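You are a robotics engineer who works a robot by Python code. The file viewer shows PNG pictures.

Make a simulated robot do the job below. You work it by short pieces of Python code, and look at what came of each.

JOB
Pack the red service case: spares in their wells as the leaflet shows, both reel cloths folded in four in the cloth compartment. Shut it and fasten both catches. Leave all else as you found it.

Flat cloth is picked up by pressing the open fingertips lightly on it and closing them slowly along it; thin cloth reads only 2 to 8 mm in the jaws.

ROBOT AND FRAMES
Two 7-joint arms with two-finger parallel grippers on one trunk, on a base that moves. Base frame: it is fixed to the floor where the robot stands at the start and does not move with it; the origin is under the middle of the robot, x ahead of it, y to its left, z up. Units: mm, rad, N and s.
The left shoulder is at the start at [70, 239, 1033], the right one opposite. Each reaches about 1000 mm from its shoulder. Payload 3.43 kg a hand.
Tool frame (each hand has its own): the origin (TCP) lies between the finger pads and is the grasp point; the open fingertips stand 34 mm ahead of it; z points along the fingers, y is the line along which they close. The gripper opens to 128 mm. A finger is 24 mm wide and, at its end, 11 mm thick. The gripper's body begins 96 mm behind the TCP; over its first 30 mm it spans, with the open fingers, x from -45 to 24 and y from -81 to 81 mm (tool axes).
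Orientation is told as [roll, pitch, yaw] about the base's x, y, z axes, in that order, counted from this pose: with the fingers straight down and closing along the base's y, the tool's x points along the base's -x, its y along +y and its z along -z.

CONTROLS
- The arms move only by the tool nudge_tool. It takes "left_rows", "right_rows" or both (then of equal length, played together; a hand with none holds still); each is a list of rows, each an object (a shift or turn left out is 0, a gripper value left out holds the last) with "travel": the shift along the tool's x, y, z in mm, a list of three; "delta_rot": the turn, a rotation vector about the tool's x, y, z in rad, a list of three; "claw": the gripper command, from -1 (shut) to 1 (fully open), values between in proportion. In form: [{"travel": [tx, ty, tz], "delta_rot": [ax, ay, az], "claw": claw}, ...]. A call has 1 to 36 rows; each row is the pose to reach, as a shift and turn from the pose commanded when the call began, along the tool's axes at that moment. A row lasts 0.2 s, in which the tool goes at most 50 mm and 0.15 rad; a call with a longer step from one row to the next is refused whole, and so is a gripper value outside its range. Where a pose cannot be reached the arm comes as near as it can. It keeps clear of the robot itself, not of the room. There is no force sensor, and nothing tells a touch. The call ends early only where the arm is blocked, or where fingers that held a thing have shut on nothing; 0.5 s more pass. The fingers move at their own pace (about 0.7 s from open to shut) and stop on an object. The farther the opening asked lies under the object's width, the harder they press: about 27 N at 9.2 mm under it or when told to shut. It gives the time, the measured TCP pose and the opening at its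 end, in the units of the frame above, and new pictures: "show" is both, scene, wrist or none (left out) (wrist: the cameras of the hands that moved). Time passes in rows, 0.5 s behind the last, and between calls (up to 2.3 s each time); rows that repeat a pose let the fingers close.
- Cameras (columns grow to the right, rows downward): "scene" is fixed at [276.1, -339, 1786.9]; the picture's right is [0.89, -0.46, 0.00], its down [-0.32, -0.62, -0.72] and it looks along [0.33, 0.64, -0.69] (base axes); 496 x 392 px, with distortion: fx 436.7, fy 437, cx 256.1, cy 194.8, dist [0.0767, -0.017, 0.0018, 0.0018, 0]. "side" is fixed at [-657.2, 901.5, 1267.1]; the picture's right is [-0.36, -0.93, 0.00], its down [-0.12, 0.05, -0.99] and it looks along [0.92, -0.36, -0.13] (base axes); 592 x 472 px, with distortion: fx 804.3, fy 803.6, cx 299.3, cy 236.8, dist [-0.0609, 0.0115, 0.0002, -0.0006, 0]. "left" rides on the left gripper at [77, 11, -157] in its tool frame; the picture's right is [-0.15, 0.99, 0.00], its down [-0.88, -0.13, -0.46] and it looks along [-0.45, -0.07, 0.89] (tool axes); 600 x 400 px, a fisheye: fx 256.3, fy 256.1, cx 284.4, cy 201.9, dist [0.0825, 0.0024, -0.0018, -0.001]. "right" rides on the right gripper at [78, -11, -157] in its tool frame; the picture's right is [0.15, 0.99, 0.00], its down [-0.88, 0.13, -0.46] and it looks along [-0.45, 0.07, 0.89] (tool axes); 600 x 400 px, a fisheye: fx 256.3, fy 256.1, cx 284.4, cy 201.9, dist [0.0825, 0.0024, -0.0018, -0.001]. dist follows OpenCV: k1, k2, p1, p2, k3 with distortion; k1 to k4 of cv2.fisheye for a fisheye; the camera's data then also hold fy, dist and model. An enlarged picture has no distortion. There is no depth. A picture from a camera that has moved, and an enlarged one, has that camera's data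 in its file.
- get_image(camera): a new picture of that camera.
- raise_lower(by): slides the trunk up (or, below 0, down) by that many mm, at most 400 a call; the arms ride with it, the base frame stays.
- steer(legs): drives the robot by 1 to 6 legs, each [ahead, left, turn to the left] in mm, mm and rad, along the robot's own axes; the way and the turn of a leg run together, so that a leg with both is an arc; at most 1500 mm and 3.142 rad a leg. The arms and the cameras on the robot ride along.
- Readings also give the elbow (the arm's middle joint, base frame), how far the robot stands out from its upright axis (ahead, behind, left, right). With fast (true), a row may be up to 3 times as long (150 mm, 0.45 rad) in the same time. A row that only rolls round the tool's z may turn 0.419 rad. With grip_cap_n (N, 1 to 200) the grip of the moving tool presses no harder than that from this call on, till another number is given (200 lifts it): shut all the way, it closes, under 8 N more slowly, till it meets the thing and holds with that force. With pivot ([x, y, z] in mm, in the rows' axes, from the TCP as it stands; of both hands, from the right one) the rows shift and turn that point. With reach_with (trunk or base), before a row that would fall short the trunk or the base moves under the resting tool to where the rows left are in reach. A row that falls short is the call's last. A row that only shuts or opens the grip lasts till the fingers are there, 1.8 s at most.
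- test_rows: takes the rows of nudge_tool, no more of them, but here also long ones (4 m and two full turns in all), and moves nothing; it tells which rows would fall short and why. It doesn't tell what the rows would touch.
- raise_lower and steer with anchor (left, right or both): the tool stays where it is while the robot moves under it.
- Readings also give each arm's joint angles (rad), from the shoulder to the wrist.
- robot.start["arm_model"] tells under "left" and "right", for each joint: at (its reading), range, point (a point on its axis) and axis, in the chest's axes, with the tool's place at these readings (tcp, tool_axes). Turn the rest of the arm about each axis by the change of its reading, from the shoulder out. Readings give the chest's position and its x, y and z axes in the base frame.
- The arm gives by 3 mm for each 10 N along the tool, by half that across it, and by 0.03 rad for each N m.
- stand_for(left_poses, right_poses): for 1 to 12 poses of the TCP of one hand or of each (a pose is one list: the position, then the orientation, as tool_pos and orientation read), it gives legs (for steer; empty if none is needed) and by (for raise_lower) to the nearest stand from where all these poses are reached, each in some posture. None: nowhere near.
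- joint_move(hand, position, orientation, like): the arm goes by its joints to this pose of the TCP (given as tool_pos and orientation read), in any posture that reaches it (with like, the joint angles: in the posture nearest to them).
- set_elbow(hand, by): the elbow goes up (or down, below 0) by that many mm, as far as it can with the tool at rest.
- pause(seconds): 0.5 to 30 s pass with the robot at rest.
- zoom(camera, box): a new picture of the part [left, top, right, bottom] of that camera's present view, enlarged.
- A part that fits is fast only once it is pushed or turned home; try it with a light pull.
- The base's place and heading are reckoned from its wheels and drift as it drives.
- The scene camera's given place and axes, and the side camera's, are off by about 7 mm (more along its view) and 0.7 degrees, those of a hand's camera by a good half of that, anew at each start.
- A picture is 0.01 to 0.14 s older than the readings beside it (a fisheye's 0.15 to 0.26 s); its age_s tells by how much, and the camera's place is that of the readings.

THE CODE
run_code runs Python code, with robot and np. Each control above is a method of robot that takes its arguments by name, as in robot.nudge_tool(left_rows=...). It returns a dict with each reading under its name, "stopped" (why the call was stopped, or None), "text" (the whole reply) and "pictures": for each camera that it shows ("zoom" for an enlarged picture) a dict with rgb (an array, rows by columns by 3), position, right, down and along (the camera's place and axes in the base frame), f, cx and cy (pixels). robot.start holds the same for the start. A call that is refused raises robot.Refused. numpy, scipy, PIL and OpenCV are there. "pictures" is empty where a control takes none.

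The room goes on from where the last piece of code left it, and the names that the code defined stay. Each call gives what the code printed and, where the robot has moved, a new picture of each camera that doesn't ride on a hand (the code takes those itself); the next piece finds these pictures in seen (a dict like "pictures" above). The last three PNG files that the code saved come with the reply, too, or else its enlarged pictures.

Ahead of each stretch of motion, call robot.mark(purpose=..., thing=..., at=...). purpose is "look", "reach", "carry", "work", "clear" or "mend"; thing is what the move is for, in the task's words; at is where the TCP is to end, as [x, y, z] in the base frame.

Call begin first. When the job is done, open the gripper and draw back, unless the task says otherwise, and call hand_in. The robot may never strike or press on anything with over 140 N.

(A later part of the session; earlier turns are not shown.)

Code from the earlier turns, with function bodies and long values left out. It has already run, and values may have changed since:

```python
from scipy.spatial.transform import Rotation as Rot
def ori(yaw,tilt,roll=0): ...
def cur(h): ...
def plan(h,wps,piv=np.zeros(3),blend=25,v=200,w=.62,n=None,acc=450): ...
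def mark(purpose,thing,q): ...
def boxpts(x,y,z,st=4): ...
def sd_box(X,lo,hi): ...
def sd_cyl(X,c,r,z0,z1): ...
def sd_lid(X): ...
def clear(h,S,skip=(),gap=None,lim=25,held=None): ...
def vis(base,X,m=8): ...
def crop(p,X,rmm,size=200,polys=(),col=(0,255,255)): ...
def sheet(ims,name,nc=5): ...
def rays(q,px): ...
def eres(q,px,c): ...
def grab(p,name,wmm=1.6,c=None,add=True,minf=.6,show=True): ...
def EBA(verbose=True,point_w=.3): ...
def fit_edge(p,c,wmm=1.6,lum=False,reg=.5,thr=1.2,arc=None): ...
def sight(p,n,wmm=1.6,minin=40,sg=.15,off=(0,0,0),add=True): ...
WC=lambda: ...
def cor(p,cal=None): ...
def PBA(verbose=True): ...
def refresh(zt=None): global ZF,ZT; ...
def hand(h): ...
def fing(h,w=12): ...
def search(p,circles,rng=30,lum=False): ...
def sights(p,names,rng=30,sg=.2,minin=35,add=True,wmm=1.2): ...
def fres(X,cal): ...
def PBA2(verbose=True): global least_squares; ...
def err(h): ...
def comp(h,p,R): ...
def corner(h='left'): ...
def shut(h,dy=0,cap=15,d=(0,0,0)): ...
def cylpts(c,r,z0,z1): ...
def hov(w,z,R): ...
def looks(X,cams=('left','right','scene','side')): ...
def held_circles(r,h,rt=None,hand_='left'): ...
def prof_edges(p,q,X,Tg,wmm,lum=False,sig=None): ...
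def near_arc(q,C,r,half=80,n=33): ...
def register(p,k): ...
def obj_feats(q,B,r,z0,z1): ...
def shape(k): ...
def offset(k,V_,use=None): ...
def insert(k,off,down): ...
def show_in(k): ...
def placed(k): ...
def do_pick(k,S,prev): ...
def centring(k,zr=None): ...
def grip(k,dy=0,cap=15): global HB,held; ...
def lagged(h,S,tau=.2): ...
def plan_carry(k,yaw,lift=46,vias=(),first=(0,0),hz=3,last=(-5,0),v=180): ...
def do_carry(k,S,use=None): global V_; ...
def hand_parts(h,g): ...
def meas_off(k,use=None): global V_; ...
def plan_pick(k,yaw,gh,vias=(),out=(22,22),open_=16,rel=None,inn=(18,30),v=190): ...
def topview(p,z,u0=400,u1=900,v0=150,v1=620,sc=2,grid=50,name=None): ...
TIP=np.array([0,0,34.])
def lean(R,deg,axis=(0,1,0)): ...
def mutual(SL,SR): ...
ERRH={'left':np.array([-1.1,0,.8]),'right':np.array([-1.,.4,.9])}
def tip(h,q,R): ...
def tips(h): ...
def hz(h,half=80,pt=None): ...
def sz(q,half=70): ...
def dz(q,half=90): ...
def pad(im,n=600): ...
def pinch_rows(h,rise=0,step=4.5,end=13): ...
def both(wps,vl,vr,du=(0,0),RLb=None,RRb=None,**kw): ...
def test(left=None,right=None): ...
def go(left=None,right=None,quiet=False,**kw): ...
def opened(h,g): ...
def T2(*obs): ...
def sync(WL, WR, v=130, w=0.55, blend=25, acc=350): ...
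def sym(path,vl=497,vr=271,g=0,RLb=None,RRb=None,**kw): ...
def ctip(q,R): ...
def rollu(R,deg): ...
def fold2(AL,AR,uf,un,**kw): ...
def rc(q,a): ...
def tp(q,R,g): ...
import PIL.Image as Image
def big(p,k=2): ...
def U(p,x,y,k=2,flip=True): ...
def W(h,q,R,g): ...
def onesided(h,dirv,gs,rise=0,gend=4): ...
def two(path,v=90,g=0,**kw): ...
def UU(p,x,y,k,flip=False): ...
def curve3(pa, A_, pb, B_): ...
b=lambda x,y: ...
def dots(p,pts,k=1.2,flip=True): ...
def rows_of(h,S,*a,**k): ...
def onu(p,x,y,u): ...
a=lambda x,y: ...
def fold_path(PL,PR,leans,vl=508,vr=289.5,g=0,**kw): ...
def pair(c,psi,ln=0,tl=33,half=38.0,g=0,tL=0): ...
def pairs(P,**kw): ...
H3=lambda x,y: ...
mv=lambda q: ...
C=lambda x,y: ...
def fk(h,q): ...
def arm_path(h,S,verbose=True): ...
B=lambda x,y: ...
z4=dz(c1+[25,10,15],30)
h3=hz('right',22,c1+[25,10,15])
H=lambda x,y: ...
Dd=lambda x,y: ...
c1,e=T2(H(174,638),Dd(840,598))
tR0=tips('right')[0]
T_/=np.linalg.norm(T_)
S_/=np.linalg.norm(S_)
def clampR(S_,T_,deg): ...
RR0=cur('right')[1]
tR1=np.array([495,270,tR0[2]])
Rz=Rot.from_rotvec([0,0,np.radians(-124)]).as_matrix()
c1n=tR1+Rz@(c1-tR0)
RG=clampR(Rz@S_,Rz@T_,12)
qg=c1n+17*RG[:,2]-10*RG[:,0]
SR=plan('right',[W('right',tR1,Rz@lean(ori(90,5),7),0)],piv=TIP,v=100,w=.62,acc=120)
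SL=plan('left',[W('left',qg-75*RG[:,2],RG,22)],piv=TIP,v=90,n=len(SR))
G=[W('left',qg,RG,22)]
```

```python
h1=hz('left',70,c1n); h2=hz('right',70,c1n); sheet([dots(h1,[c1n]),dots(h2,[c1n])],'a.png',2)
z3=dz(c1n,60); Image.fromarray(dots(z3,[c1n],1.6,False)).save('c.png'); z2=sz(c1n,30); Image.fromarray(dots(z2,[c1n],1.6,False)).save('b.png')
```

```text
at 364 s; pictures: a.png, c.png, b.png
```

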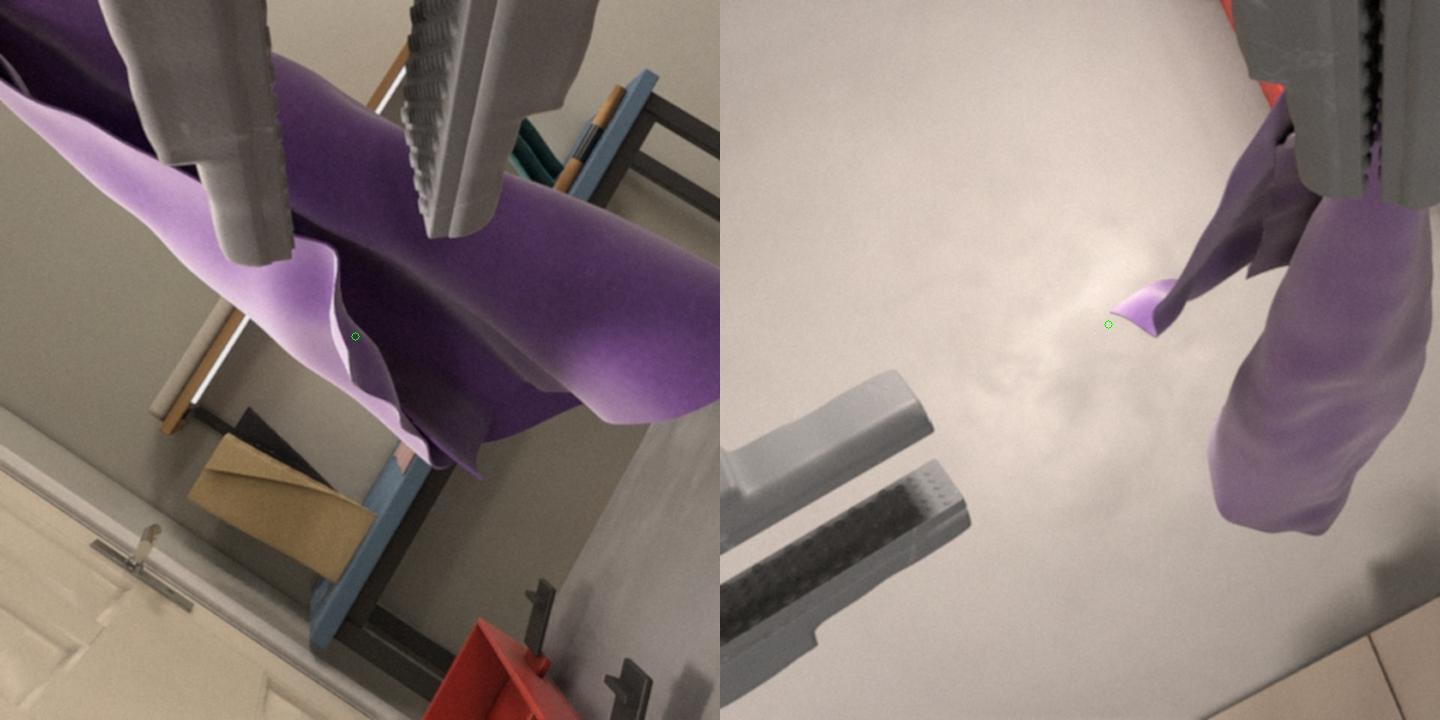

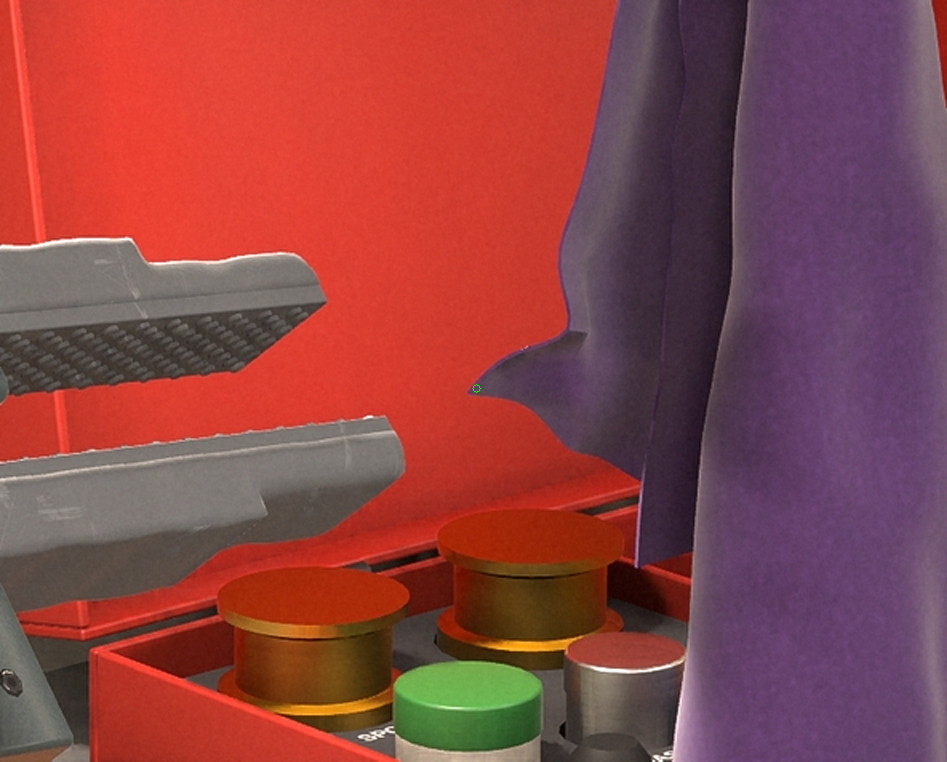

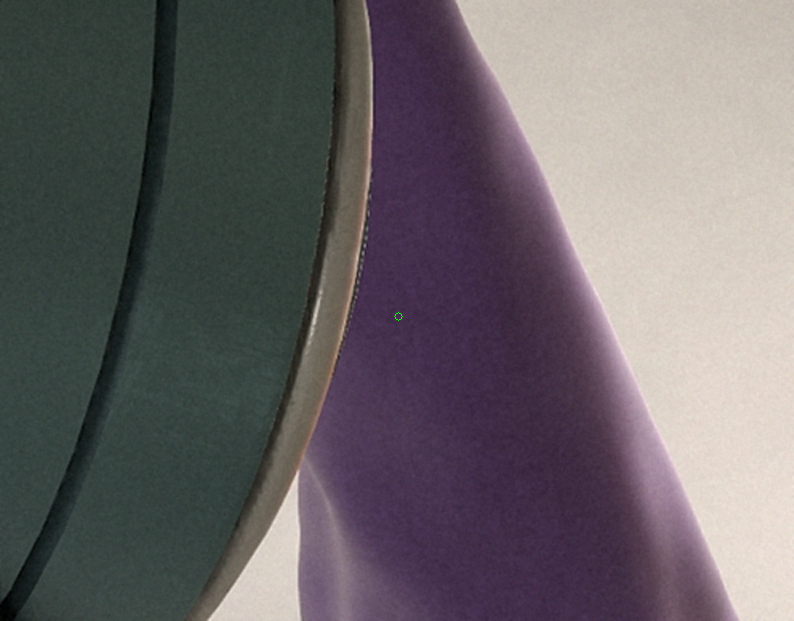

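```python
A=lambda x,y:U(h1,x,y,1.2,True); B=lambda x,y:U(h2,x-720,y,1.2,True); Dd=lambda x,y:U(z3,x,y,1.6,False)
print(T2(A(352,385),B(1111,313),Dd(468,394)),T2(B(1111,313),Dd(468,394)),T2(A(334,247),B(1156,336),Dd(569,331)))
ims=[]
for i in range(3):
    ims.append(dots(hz('right',16,c1n),[c1n],.8))
for i in range(3):
    ims.append(dots(hz('left',30,c1n),[c1n],.8))
sheet(ims,'a.png',3)
```

```text
(array([543.6, 313. , 945.8]), [2.2, 2.2, 1.4]) (array([541. , 314. , 947.7]), [0.3, 0.3]) (array([523.3, 305.4, 963.1]), [1.2, 0.8, 1.3])
at 364 s; pictures: a.png
```

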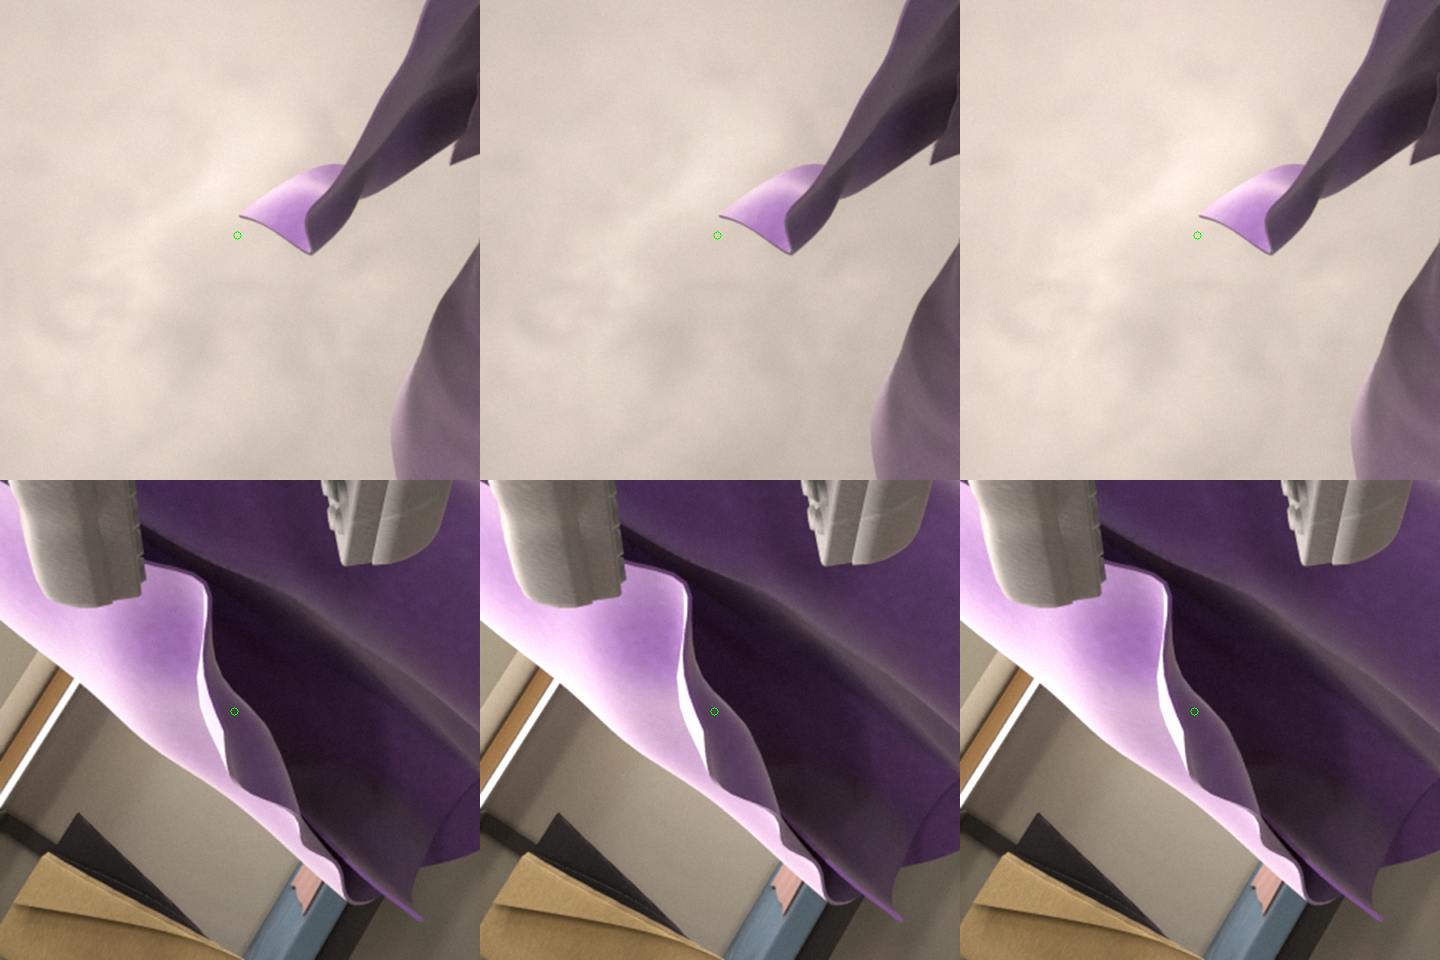

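```python
c1=np.array([541,314,947.7]); qg=c1+19*RG[:,2]-7*RG[:,0]
SL=plan('left',[W('left',qg-30*RG[:,2],RG,18),W('left',qg,RG,18)],piv=TIP,v=60,blend=10,acc=200)
arm_path('left',SL); test(SL); mark('mend','purple reel cloth',SL[-1][0]); r=go(SL)
```

```text
left arm nearest (133, 'shelf2', 6) end q [1.19, 1.11, -1.2, 2.05, 2.52, -0.53, -1.96] elbow [257. 802. 957.] lowest elbow 957
every row is in reach
left tcp [533.9 327.3 953.3] err [ 1.9  0.6 -2. ] rot err mrad [3.4 5.1 1.6] gap 18.4 elbow [256.5 800.3 951. ] q [1.162, 1.105, -1.148, 2.065, 2.463, -0.534, -1.906]
at 367 s; pictures: scene, side
```

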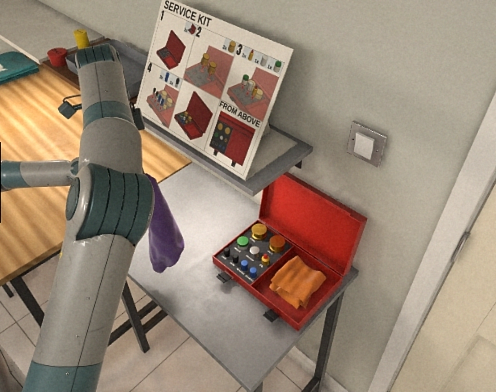

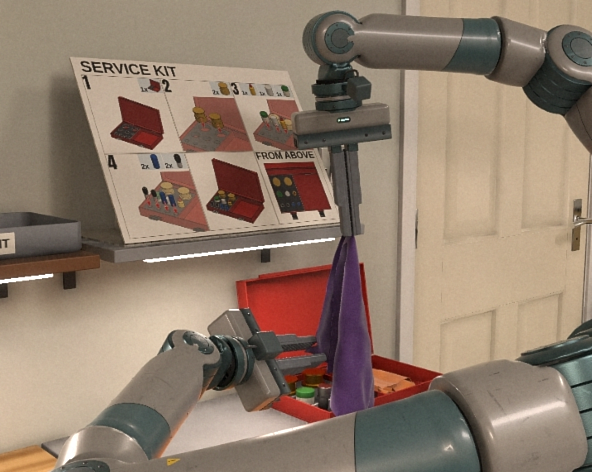

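```python
h1=hz('left',45); h2=hz('right',25,c1+[-8,-8,5]); sheet([big(h1,1.2)[::-1,::-1],big(h2,1.2)[::-1,::-1]],'a.png',2)
z3=dz(c1+[-8,-8,5],28); Image.fromarray(big(z3,1.4)).save('c.png')
```

```text
at 367 s; pictures: a.png, c.png
```

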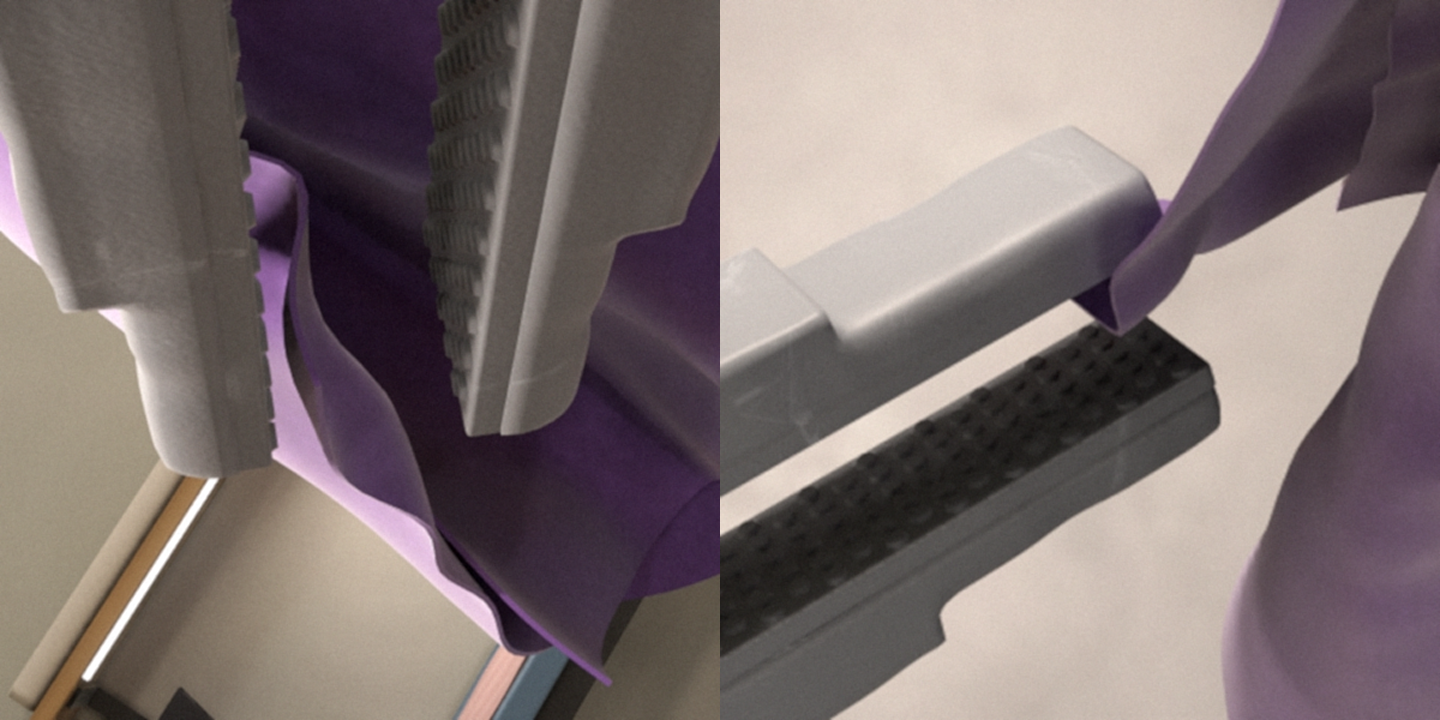

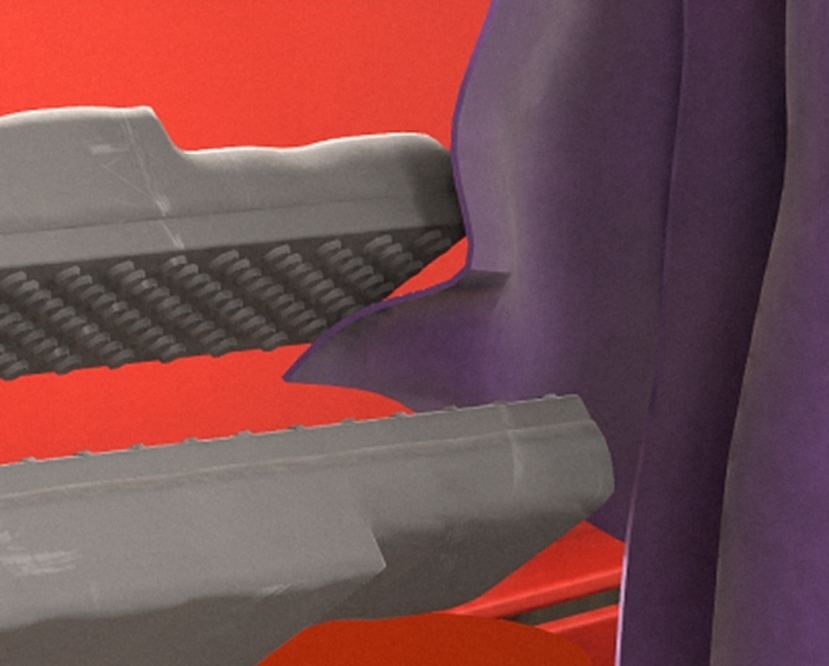

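```python
from scipy.spatial.transform import Slerp
def mix(Ra,Rb,t): return Slerp([0,1],Rot.from_matrix([Ra,Rb]))(t).as_matrix()
go(opened('left',0))
RLq=ori(-90,12); RRq=ori(90,-10); Ra=cur('left')[1]; Rb=cur('right')[1]
WL=[([512,395,1015],mix(Ra,RLq,.3),0),([452,483,1062],mix(Ra,RLq,.7),0),([405,505,1028],RLq,0)]
WR=[([482,274,1118],mix(Rb,RRq,.35),0),([442,281,1085],mix(Rb,RRq,.72),0),([405,283,1026],RRq,0)]
SL,SR=sync(WL,WR,v=130,w=.62,blend=30); arm_path('left',SL); arm_path('right',SR); test(SL,SR)
mark('mend','purple reel cloth',SL[-1][0]); r=go(SL,SR)
```

```text
left tcp [533.9 327.3 953.8] err [ 1.9  0.6 -1.5] rot err mrad [2.  4.6 2.8] gap 1.8 elbow [256.5 800.3 951. ] q [1.162, 1.105, -1.147, 2.065, 2.463, -0.534, -1.904]
span [177, 170, 163, 159, 159, 159, 159, 159, 160, 160, 161, 168, 181, 191, 194, 198, 203, 207, 211, 214, 218, 221, 222]
23 rows; near: []
23 rows; near: []
hands apart (103.8, 'body', 'body', 8)
left arm nearest (126, 'shelf2', 2) end q [2.05, 1.13, -1.37, 2.04, 2.19, -1.84, -0.47] elbow [ 235.  805. 1131.] lowest elbow 957
right arm nearest (131, 'leaflet', 0) end q [2.18, -0.02, -1.54, 1.59, 2.19, -1.75, 0.05] elbow [ 394.   -7. 1273.] lowest elbow 1273
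every row is in reach
left tcp [ 405.2  512.3 1061.2] err [ 1.2  0.4 -1.1] rot err mrad [3.4 2.9 4.5] gap 1.8 elbow [ 237.4  803.5 1130. ] q [2.042, 1.122, -1.34, 2.044, 2.196, -1.852, -0.452]
right tcp [ 404.3  289.6 1060. ] err [ 0.2 -0.   0.2] rot err mrad [-0.5  0.  -0.5] gap 1.8 elbow [ 394.2   -9.9 1273. ] q [2.183, -0.016, -1.525, 1.607, 2.192, -1.751, 0.063]
at 373 s; pictures: scene, side
```

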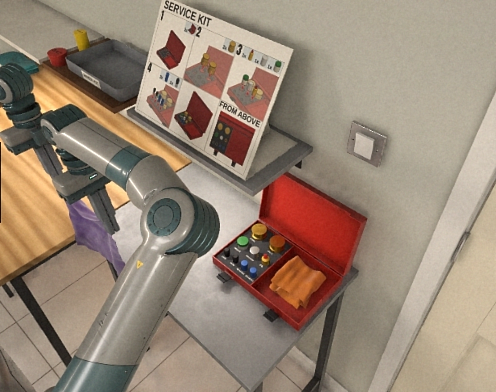

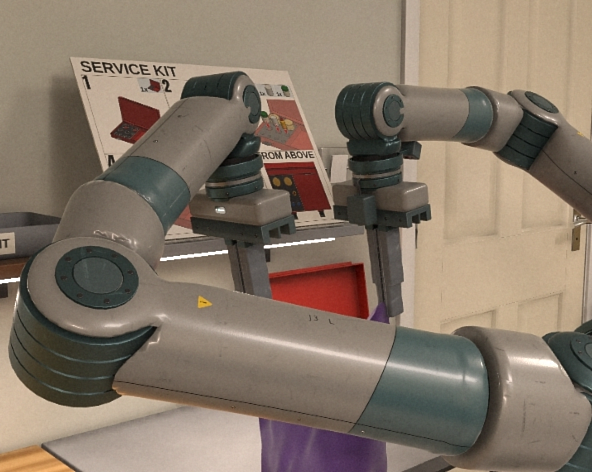

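```python
z2=sz([405,390,920],75); Image.fromarray(big(z2,1.6)).save('b.png'); z3=dz([405,390,930],125); Image.fromarray(big(z3,1.7)).save('c.png')
zl=hz('left',130,[405,480,940]); zr=hz('right',130,[405,300,940])
sheet([big(zl,1.2)[::-1,::-1],big(zr,1.2)[::-1,::-1]],'a.png',2)
```

```text
at 374 s; pictures: b.png, c.png, a.png
```

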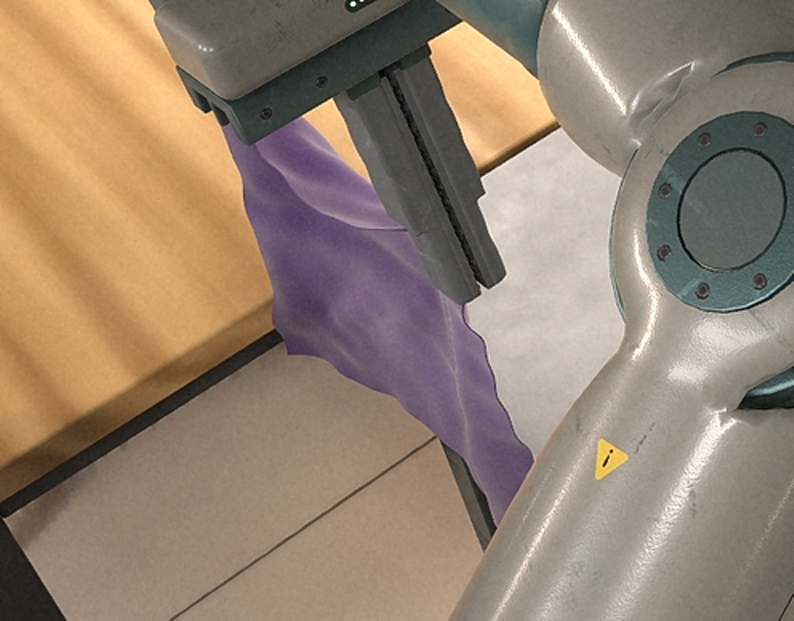

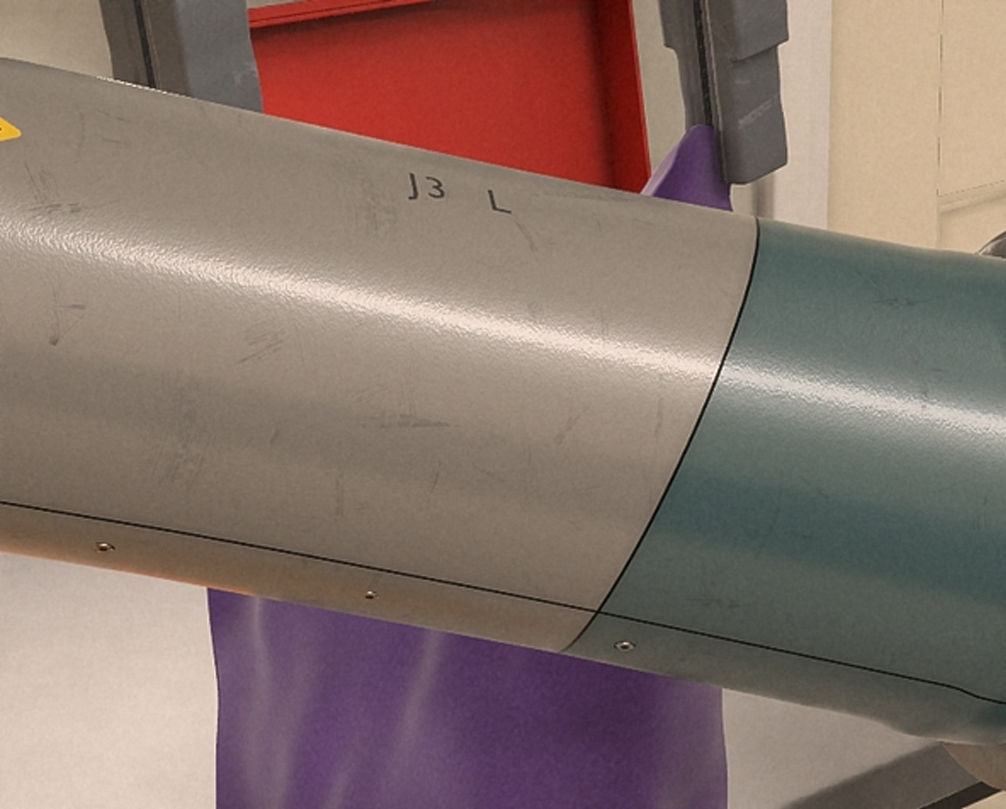

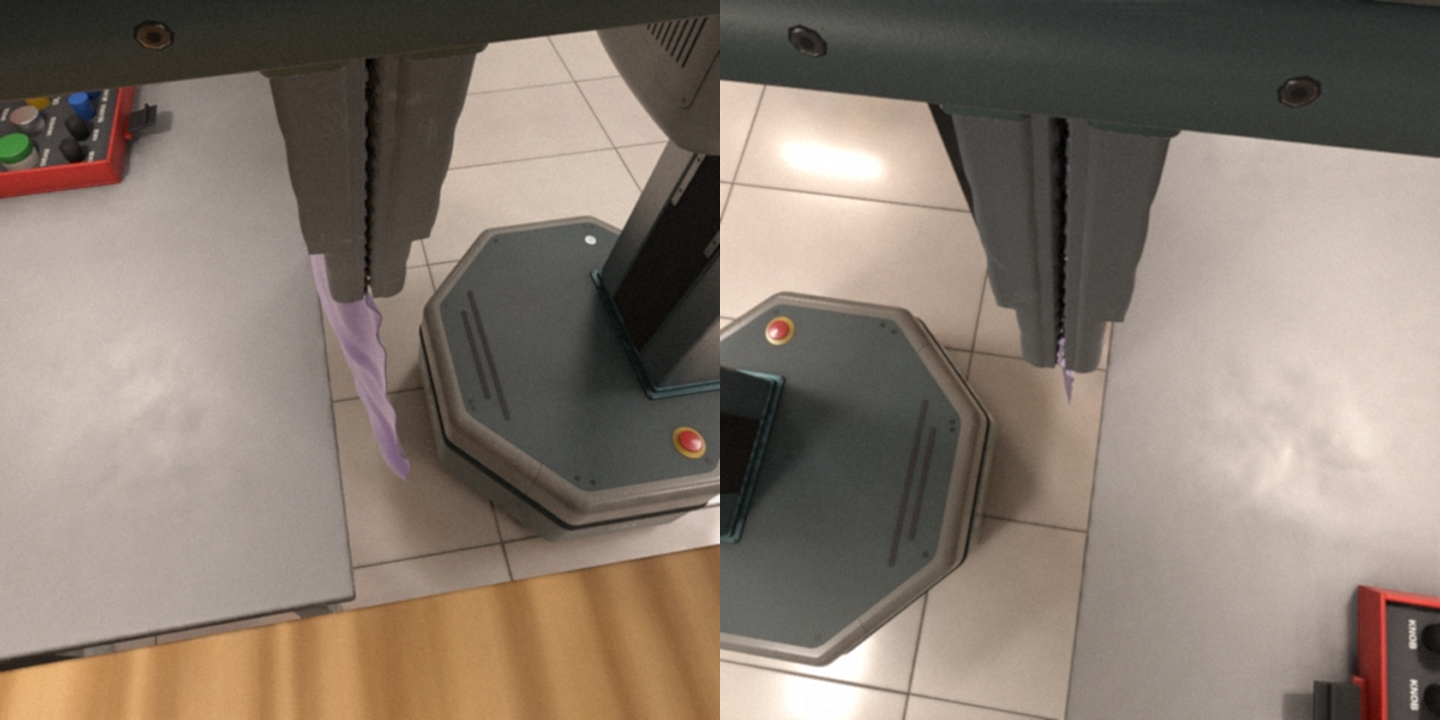

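```python
ERRH['left']=np.array([1.2,.4,-1.1]); ERRH['right']=np.array([.4,-.4,0.])
SL,SR=sym([(420,945,3),(510,890,12),(592,874,20),(622,872,27)],vl=509,vr=280,RLb=RLq,RRb=RRq,v=[130,120,100,70],blend=25)
arm_path('left',SL); arm_path('right',SR); test(SL,SR)
mark('work','purple reel cloth',SR[-1][0]); r=go(SL,SR)
```

```text
span [222, 224, 226, 228, 228, 229, 229, 229, 229, 229, 229, 228, 229, 229, 229]
15 rows; near: [(24.8, 'body', 'shelf2', 14)]
15 rows; near: []
hands apart (114.1, 'wrist', 'wrist', 0)
left arm nearest (91, 'shelf2', 13) end q [1.68, 1.11, -1.47, 1.98, 1.47, -1.27, -0.72] elbow [ 266.  802. 1052.] lowest elbow 1052
right arm nearest (107, 'shelf', 13) end q [1.99, -0.05, -1.88, 1.55, 1.54, -1.44, 0.04] elbow [ 437.    6. 1192.] lowest elbow 1192
every row is in reach
left tcp [606.4 517.1 901.4] err [ 0.7  1.4 -1.3] rot err mrad [-0.5  2.2  0.9] gap 1.8 elbow [ 263.9  802.7 1056. ] q [1.7, 1.121, -1.497, 1.995, 1.47, -1.26, -0.709]
right tcp [606.9 286.3 901.9] err [ 0.5 -0.   0.1] rot err mrad [-1.7 -0.4 -2.5] gap 1.8 elbow [ 436.1    3.7 1195. ] q [2.002, -0.051, -1.874, 1.566, 1.536, -1.442, 0.054]
at 378 s; pictures: scene, side
```

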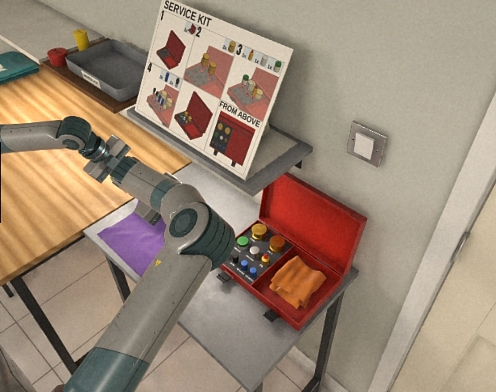

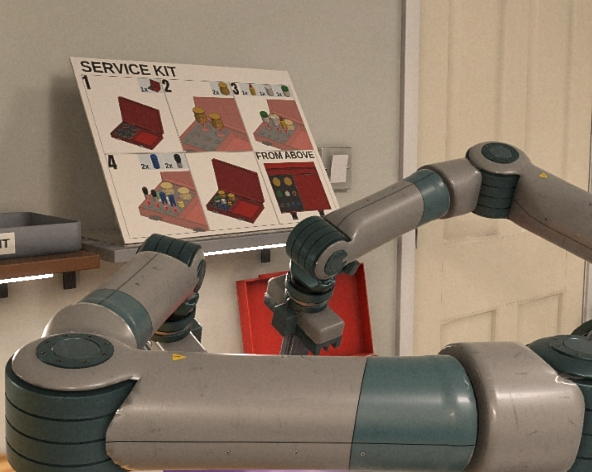

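```python
z2=sz([530,390,810],66); Image.fromarray(big(z2,1.8)).save('b.png')
zl=hz('left',170,[540,470,800]); zr=hz('right',170,[540,320,800])
t=[topview(p,779,410,600,240,550,2.2,20) for p in(z2,zl,zr)]; sheet(t,'a.png',2)
sheet([big(zl,1.2)[::-1,::-1],big(zr,1.2)[::-1,::-1]],'c.png',2)
```

```text
at 378 s; pictures: b.png, a.png, c.png
```

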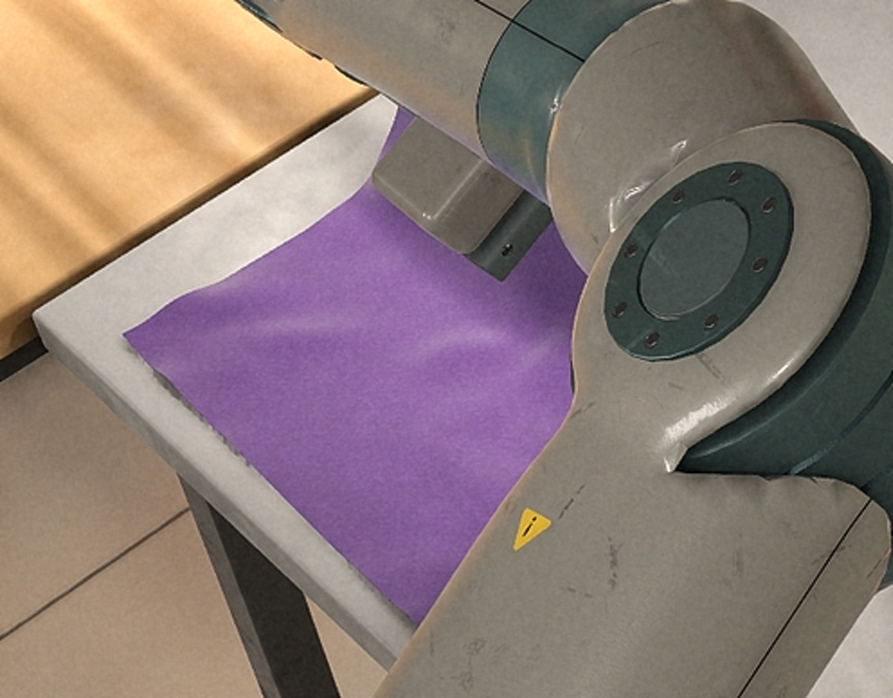

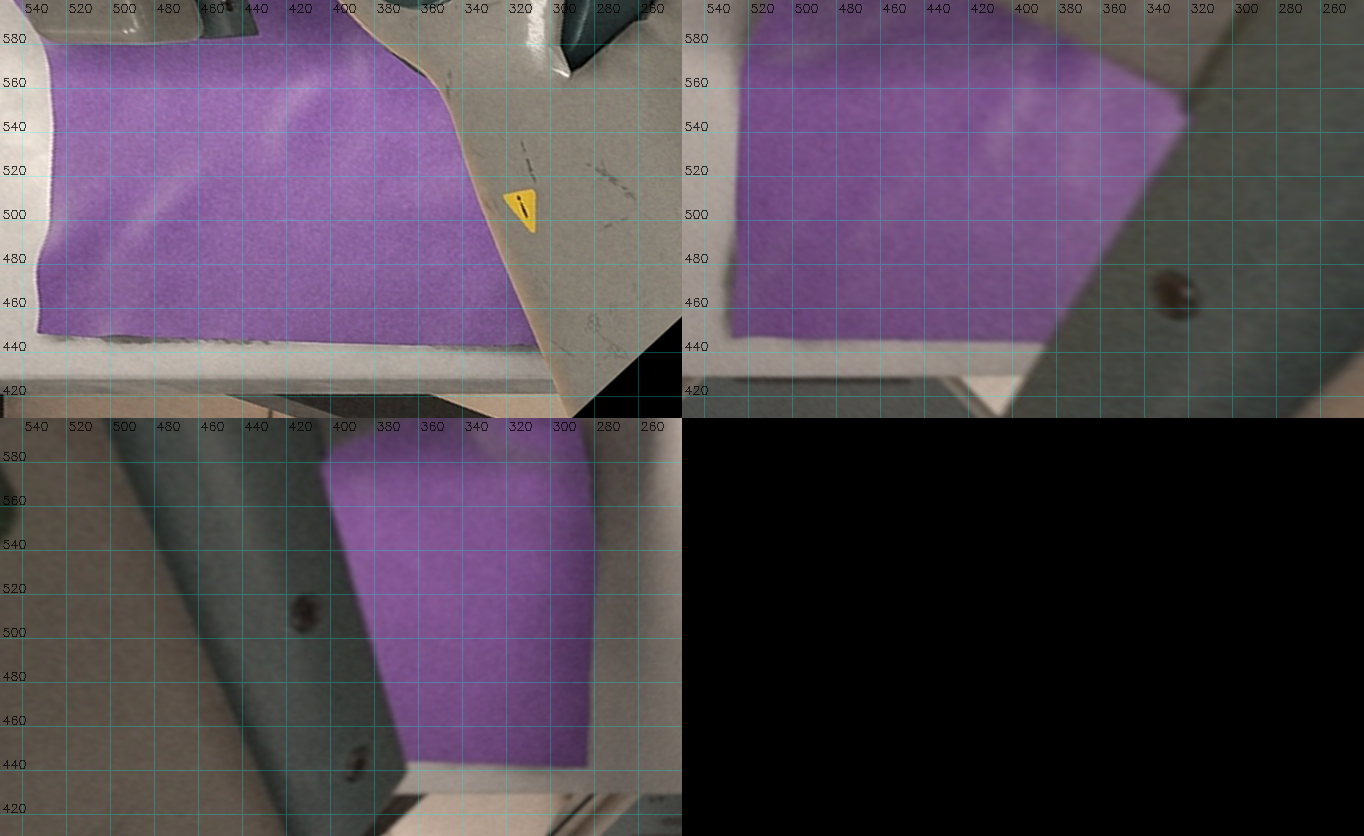

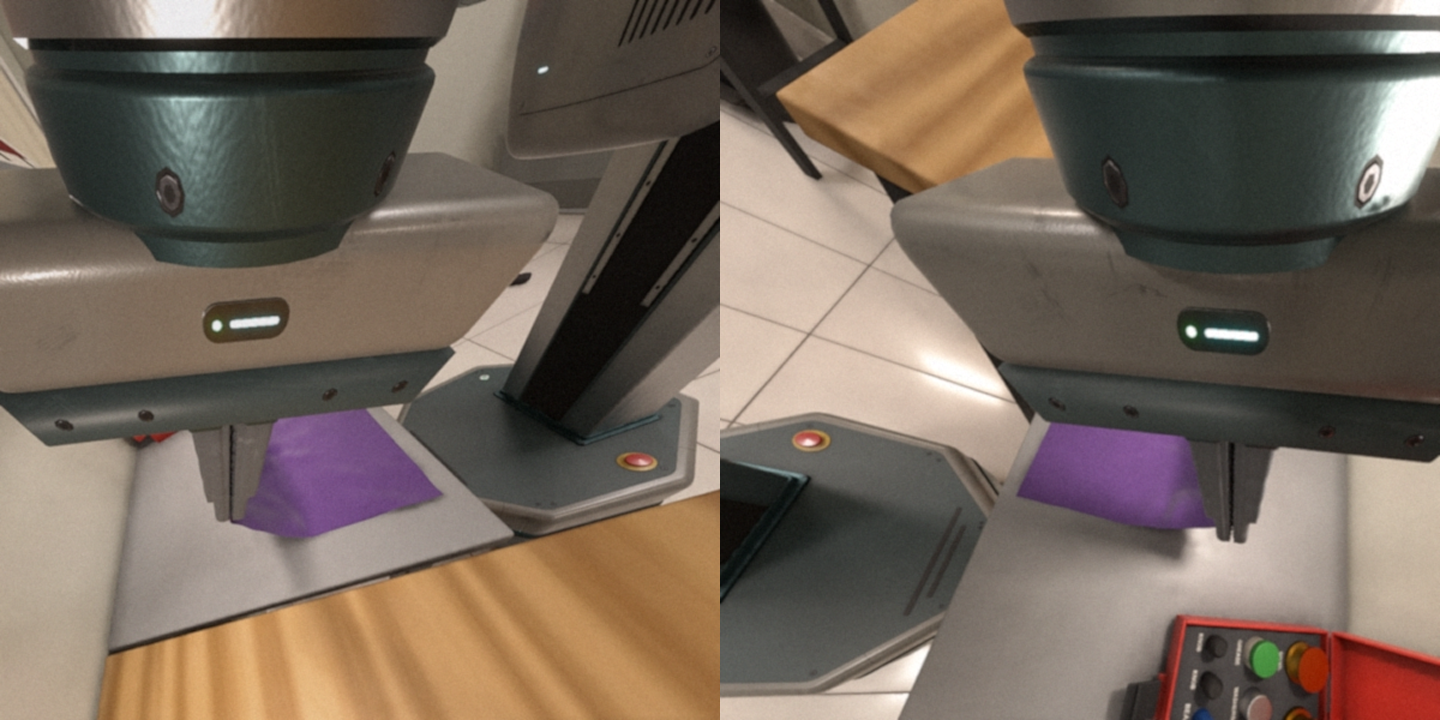

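```python
WL=[([u,v,z],lean(RLq,t),0) for u,v,z,t in[(566,513,876,25),(512,516,851,22),(474,517,813,20),(462,517.5,793,20)]]
WR=[([u,v,z],lean(RRq,t),0) for u,v,z,t in[(564,284,876,26),(509,287,851,25),(470,288,813,24),(458,288.5,793,24)]]
SL,SR=sync(WL,WR,v=[110,110,90,60],blend=20); clear('right',[(SR[-1][0],SR[-1][1],16.)],lim=30); clear('left',[(SL[-1][0],SL[-1][1],16.)],lim=30); arm_path('left',SL); arm_path('right',SR); test(SL,SR)
mark('work','purple reel cloth',SR[-1][0]); r=go(SL,SR)
```

```text
span [228, 228, 228, 229, 229, 229, 229, 229, 229, 229, 229, 229]
12 rows; near: [(28.2, 'body', 'shelf2', 0)]
12 rows; near: []
hands apart (120.7, 'wrist', 'wrist', 0)
1 rows; near: [(6.3, 'finger', 'table', 0)]
1 rows; near: [(8.3, 'finger', 'table', 0)]
left arm nearest (96, 'shelf2', 0) end q [1.62, 1.37, -1.56, 2.39, 1.42, -1.24, -0.55] elbow [ 169.  845. 1031.] lowest elbow 1031
right arm nearest (113, 'shelf', 0) end q [1.97, -0.14, -1.88, 1.95, 1.53, -1.44, 0.52] elbow [ 436.   42. 1181.] lowest elbow 1181
every row is in reach
left tcp [449.8 524.3 824.3] err [ 0.4  0.2 -1.1] rot err mrad [ 2.5 -1.9  6. ] gap 1.8 elbow [ 169.5  844.  1030. ] q [1.578, 1.365, -1.52, 2.402, 1.41, -1.255, -0.529]
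right tcp [444.2 294.2 823.7] err [ 0.2 -0.6  0.1] rot err mrad [-1.6  0.7  0. ] gap 1.8 elbow [ 435.9   41.4 1183. ] q [1.974, -0.14, -1.878, 1.963, 1.524, -1.443, 0.531]
at 381 s; pictures: scene, side
```

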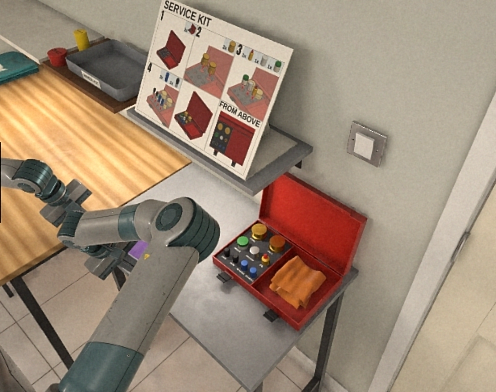

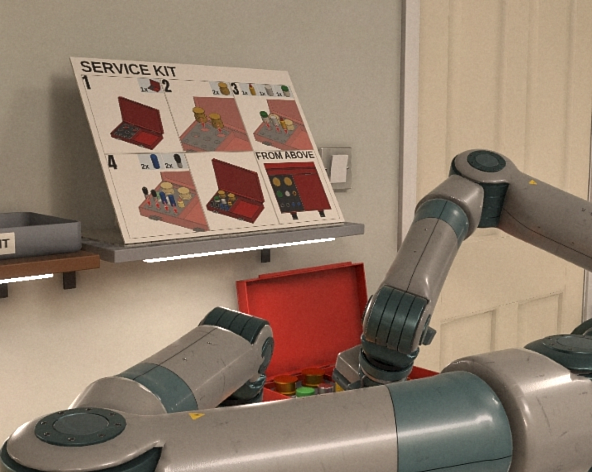

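```python
z2=sz([505,400,790],58); Image.fromarray(big(z2,1.6)).save('b.png')
h1=hz('left',95,[490,505,785]); h2=hz('right',95,[490,295,785]); sheet([big(h1,1.2)[::-1,::-1],big(h2,1.2)[::-1,::-1]],'a.png',2)
t=[topview(p,781,410,600,240,550,2.2,20) for p in(z2,h1,h2)]; sheet(t,'c.png',2)
```

```text
at 381 s; pictures: b.png, a.png, c.png
```

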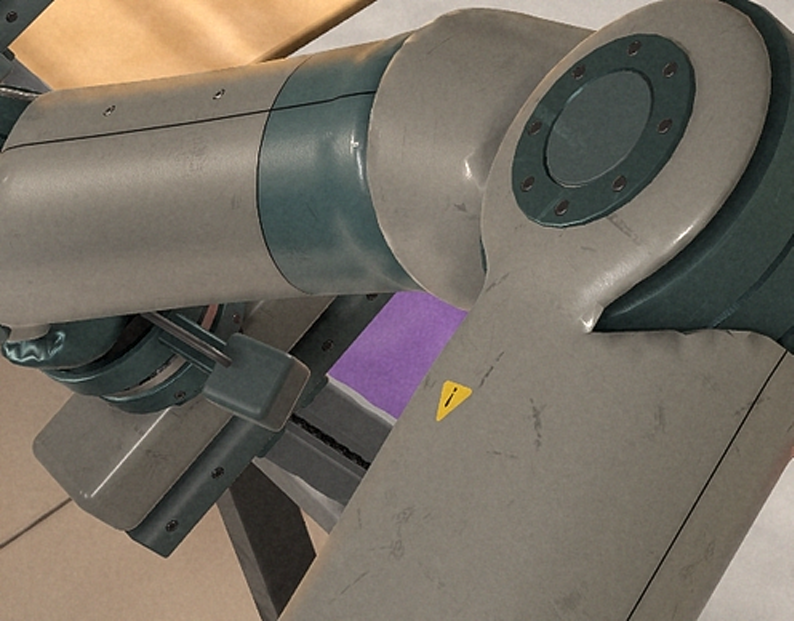

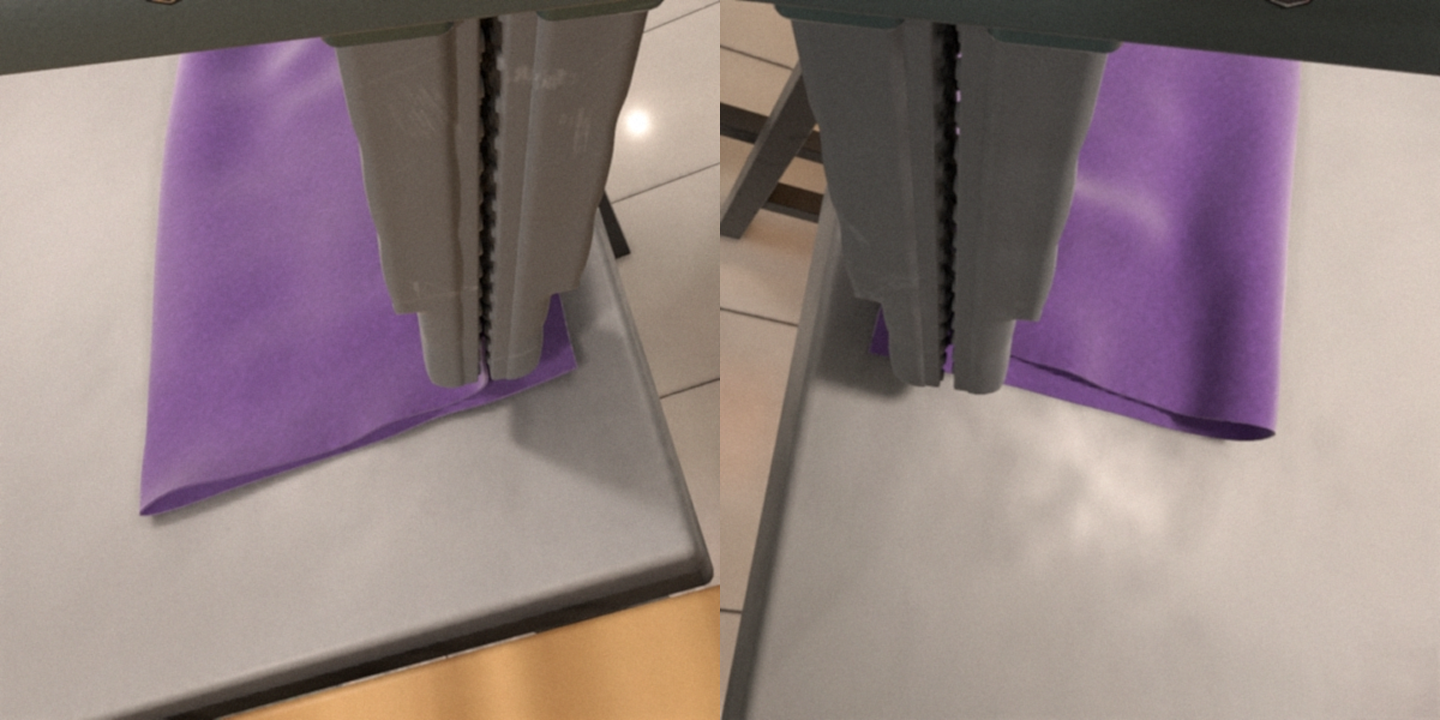

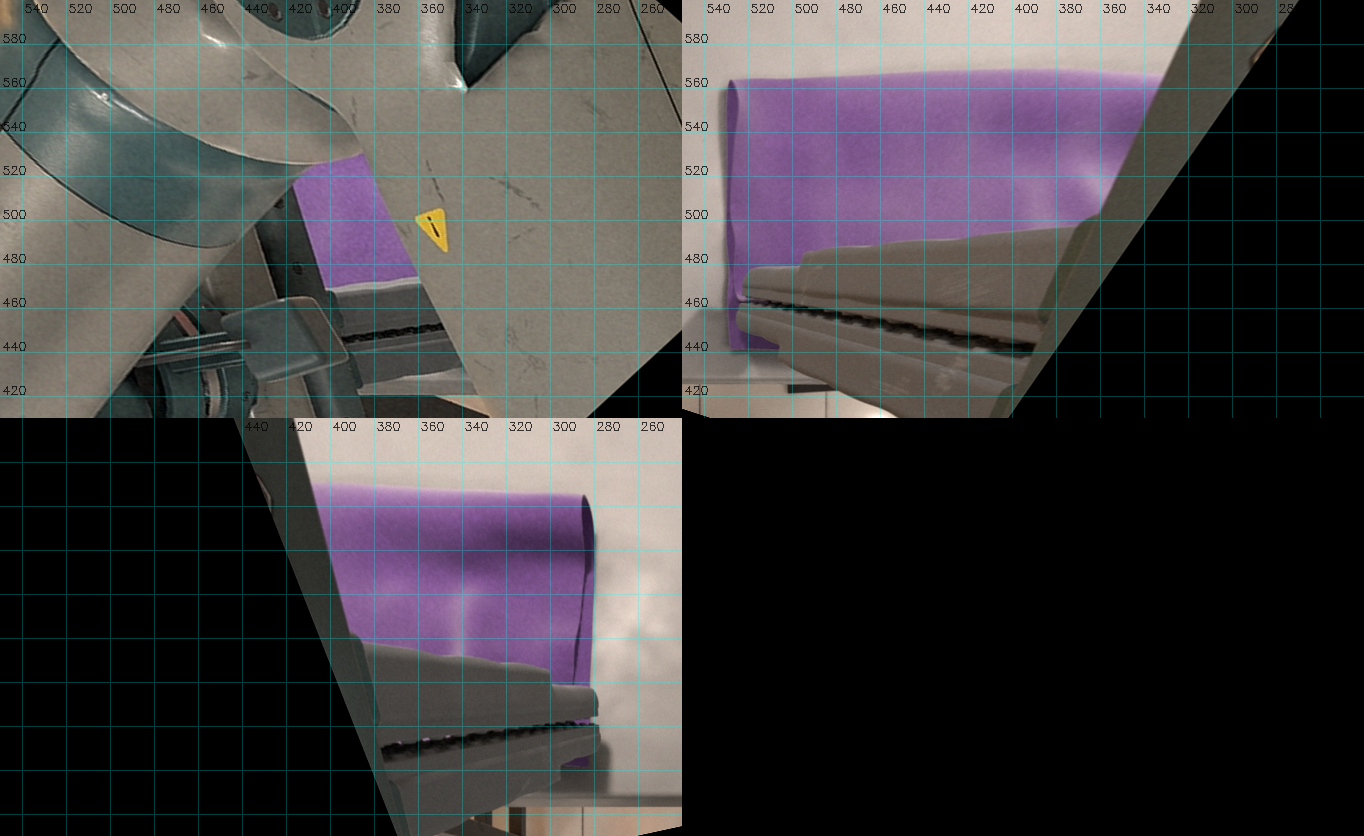

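```python
RFm=ori(-180,0); RNm=ori(0,15)
pL,RLc,_=cur('left'); pR,RRc,_=cur('right')
rel_L=[(pL,RLc,15.)]; rel_R=[(pR,RRc,15.)]
WL=[W('left',[446,517,793],lean(ori(-93,11),16),15),W('left',[448,514,835],lean(ori(-104,8),10),24),W('left',[535,460,858],ori(-155,1),46),W('left',[548,405,822],RFm,54)]
WR=[W('right',[443,288,793],lean(RRq,22),15),W('right',[442,293,833],lean(ori(76,-4),18),24),W('right',[452,355,850],ori(22,16),46),W('right',ctip([464,405,820],RNm),RNm,54)]
n=max(len(plan('left',WL,piv=TIP,v=130,w=.66,blend=[8,20,40])),len(plan('right',WR,piv=TIP,v=130,w=.66,blend=[8,20,40])))
SL=plan('left',WL,piv=TIP,v=130,w=.66,blend=[8,20,40],n=n); SR=plan('right',WR,piv=TIP,v=130,w=.66,blend=[8,20,40],n=n)
clear('left',SL,lim=40); clear('right',SR); mutual(SL,SR); arm_path('left',SL); arm_path('right',SR)
def pair(c,psi,ln=0,tl=15,half=42.0,g=0,tL=0):
    a=np.array([np.cos(np.radians(psi)),np.sin(np.radians(psi)),0]); c=np.array(c,float)
    R_l=lean(ori(psi-180,tL),ln,a); R_r=lean(ori(psi,tl),ln,a)
    return (c+a*half,R_l,g),(ctip(c-a*half+[0,0,.4],R_r),R_r,g)
P=[pair([506,405,783],0),pair([490,400,860],5),pair([480,385,935],18),pair([500,200,950],55,15),pair([600,-25,950],90,38),pair([700,-40,940],90,50),pair([765,-40,925],90,50),pair([745,-40,885],90,50),pair([690,-40,835],90,50),pair([645,-40,815],90,50)]
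TL=[W('left',*p[0]) for p in P]; TR=[W('right',*p[1]) for p in P]
clear('left',TL,lim=45,skip=['table']); clear('right',TR,lim=45,skip=['table']); mutual(TL,TR); arm_path('left',SL+TL); arm_path('right',SR+TR)
r=test(rel_L+SL+TL,rel_R+SR+TR)
```

```text
15 rows; near: [(10.4, 'finger', 'table', 0), (29.8, 'cam', 'shelf', 11)]
15 rows; near: [(8.2, 'finger', 'table', 0)]
hands apart (19.1, 'body', 'body', 14)
left arm nearest (61, 'shelf', 14) end q [1.66, 0.75, -1.51, 1.89, 1.67, -1.66, -1.98] elbow [ 383.  699. 1058.] lowest elbow 1030
right arm nearest (159, 'shelf', 12) end q [1.93, -0.23, -1.77, 1.61, 1.66, -1.34, 1.81] elbow [ 430.   79. 1168.] lowest elbow 1168
10 rows; near: [(11.3, 'cam', 'shelf', 6), (12.0, 'finger', 'wF', 9), (39.1, 'finger', 'wD', 9), (40.1, 'finger', 'foam', 9), (44.6, 'cam', 'leaflet', 2), (44.6, 'wrist', 'shelf', 6)]
10 rows; near: [(12.0, 'finger', 'wF', 9), (24.9, 'finger', 'wR', 9)]
hands apart (19.8, 'body', 'body', 3)
left arm nearest (61, 'shelf', 14) end q [1.77, -0.19, -1.89, 1.6, 0.91, -1.46, 0.37] elbow [ 455.  321. 1101.] lowest elbow 1030
right arm nearest (150, 'shelf', 15) end q [1.57, 1.13, -1.7, 2.2, 0.73, -0.87, -0.29] elbow [ 255. -420. 1024.] lowest elbow 1024
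every row is in reach
at 381 s; pictures: scene, side
```

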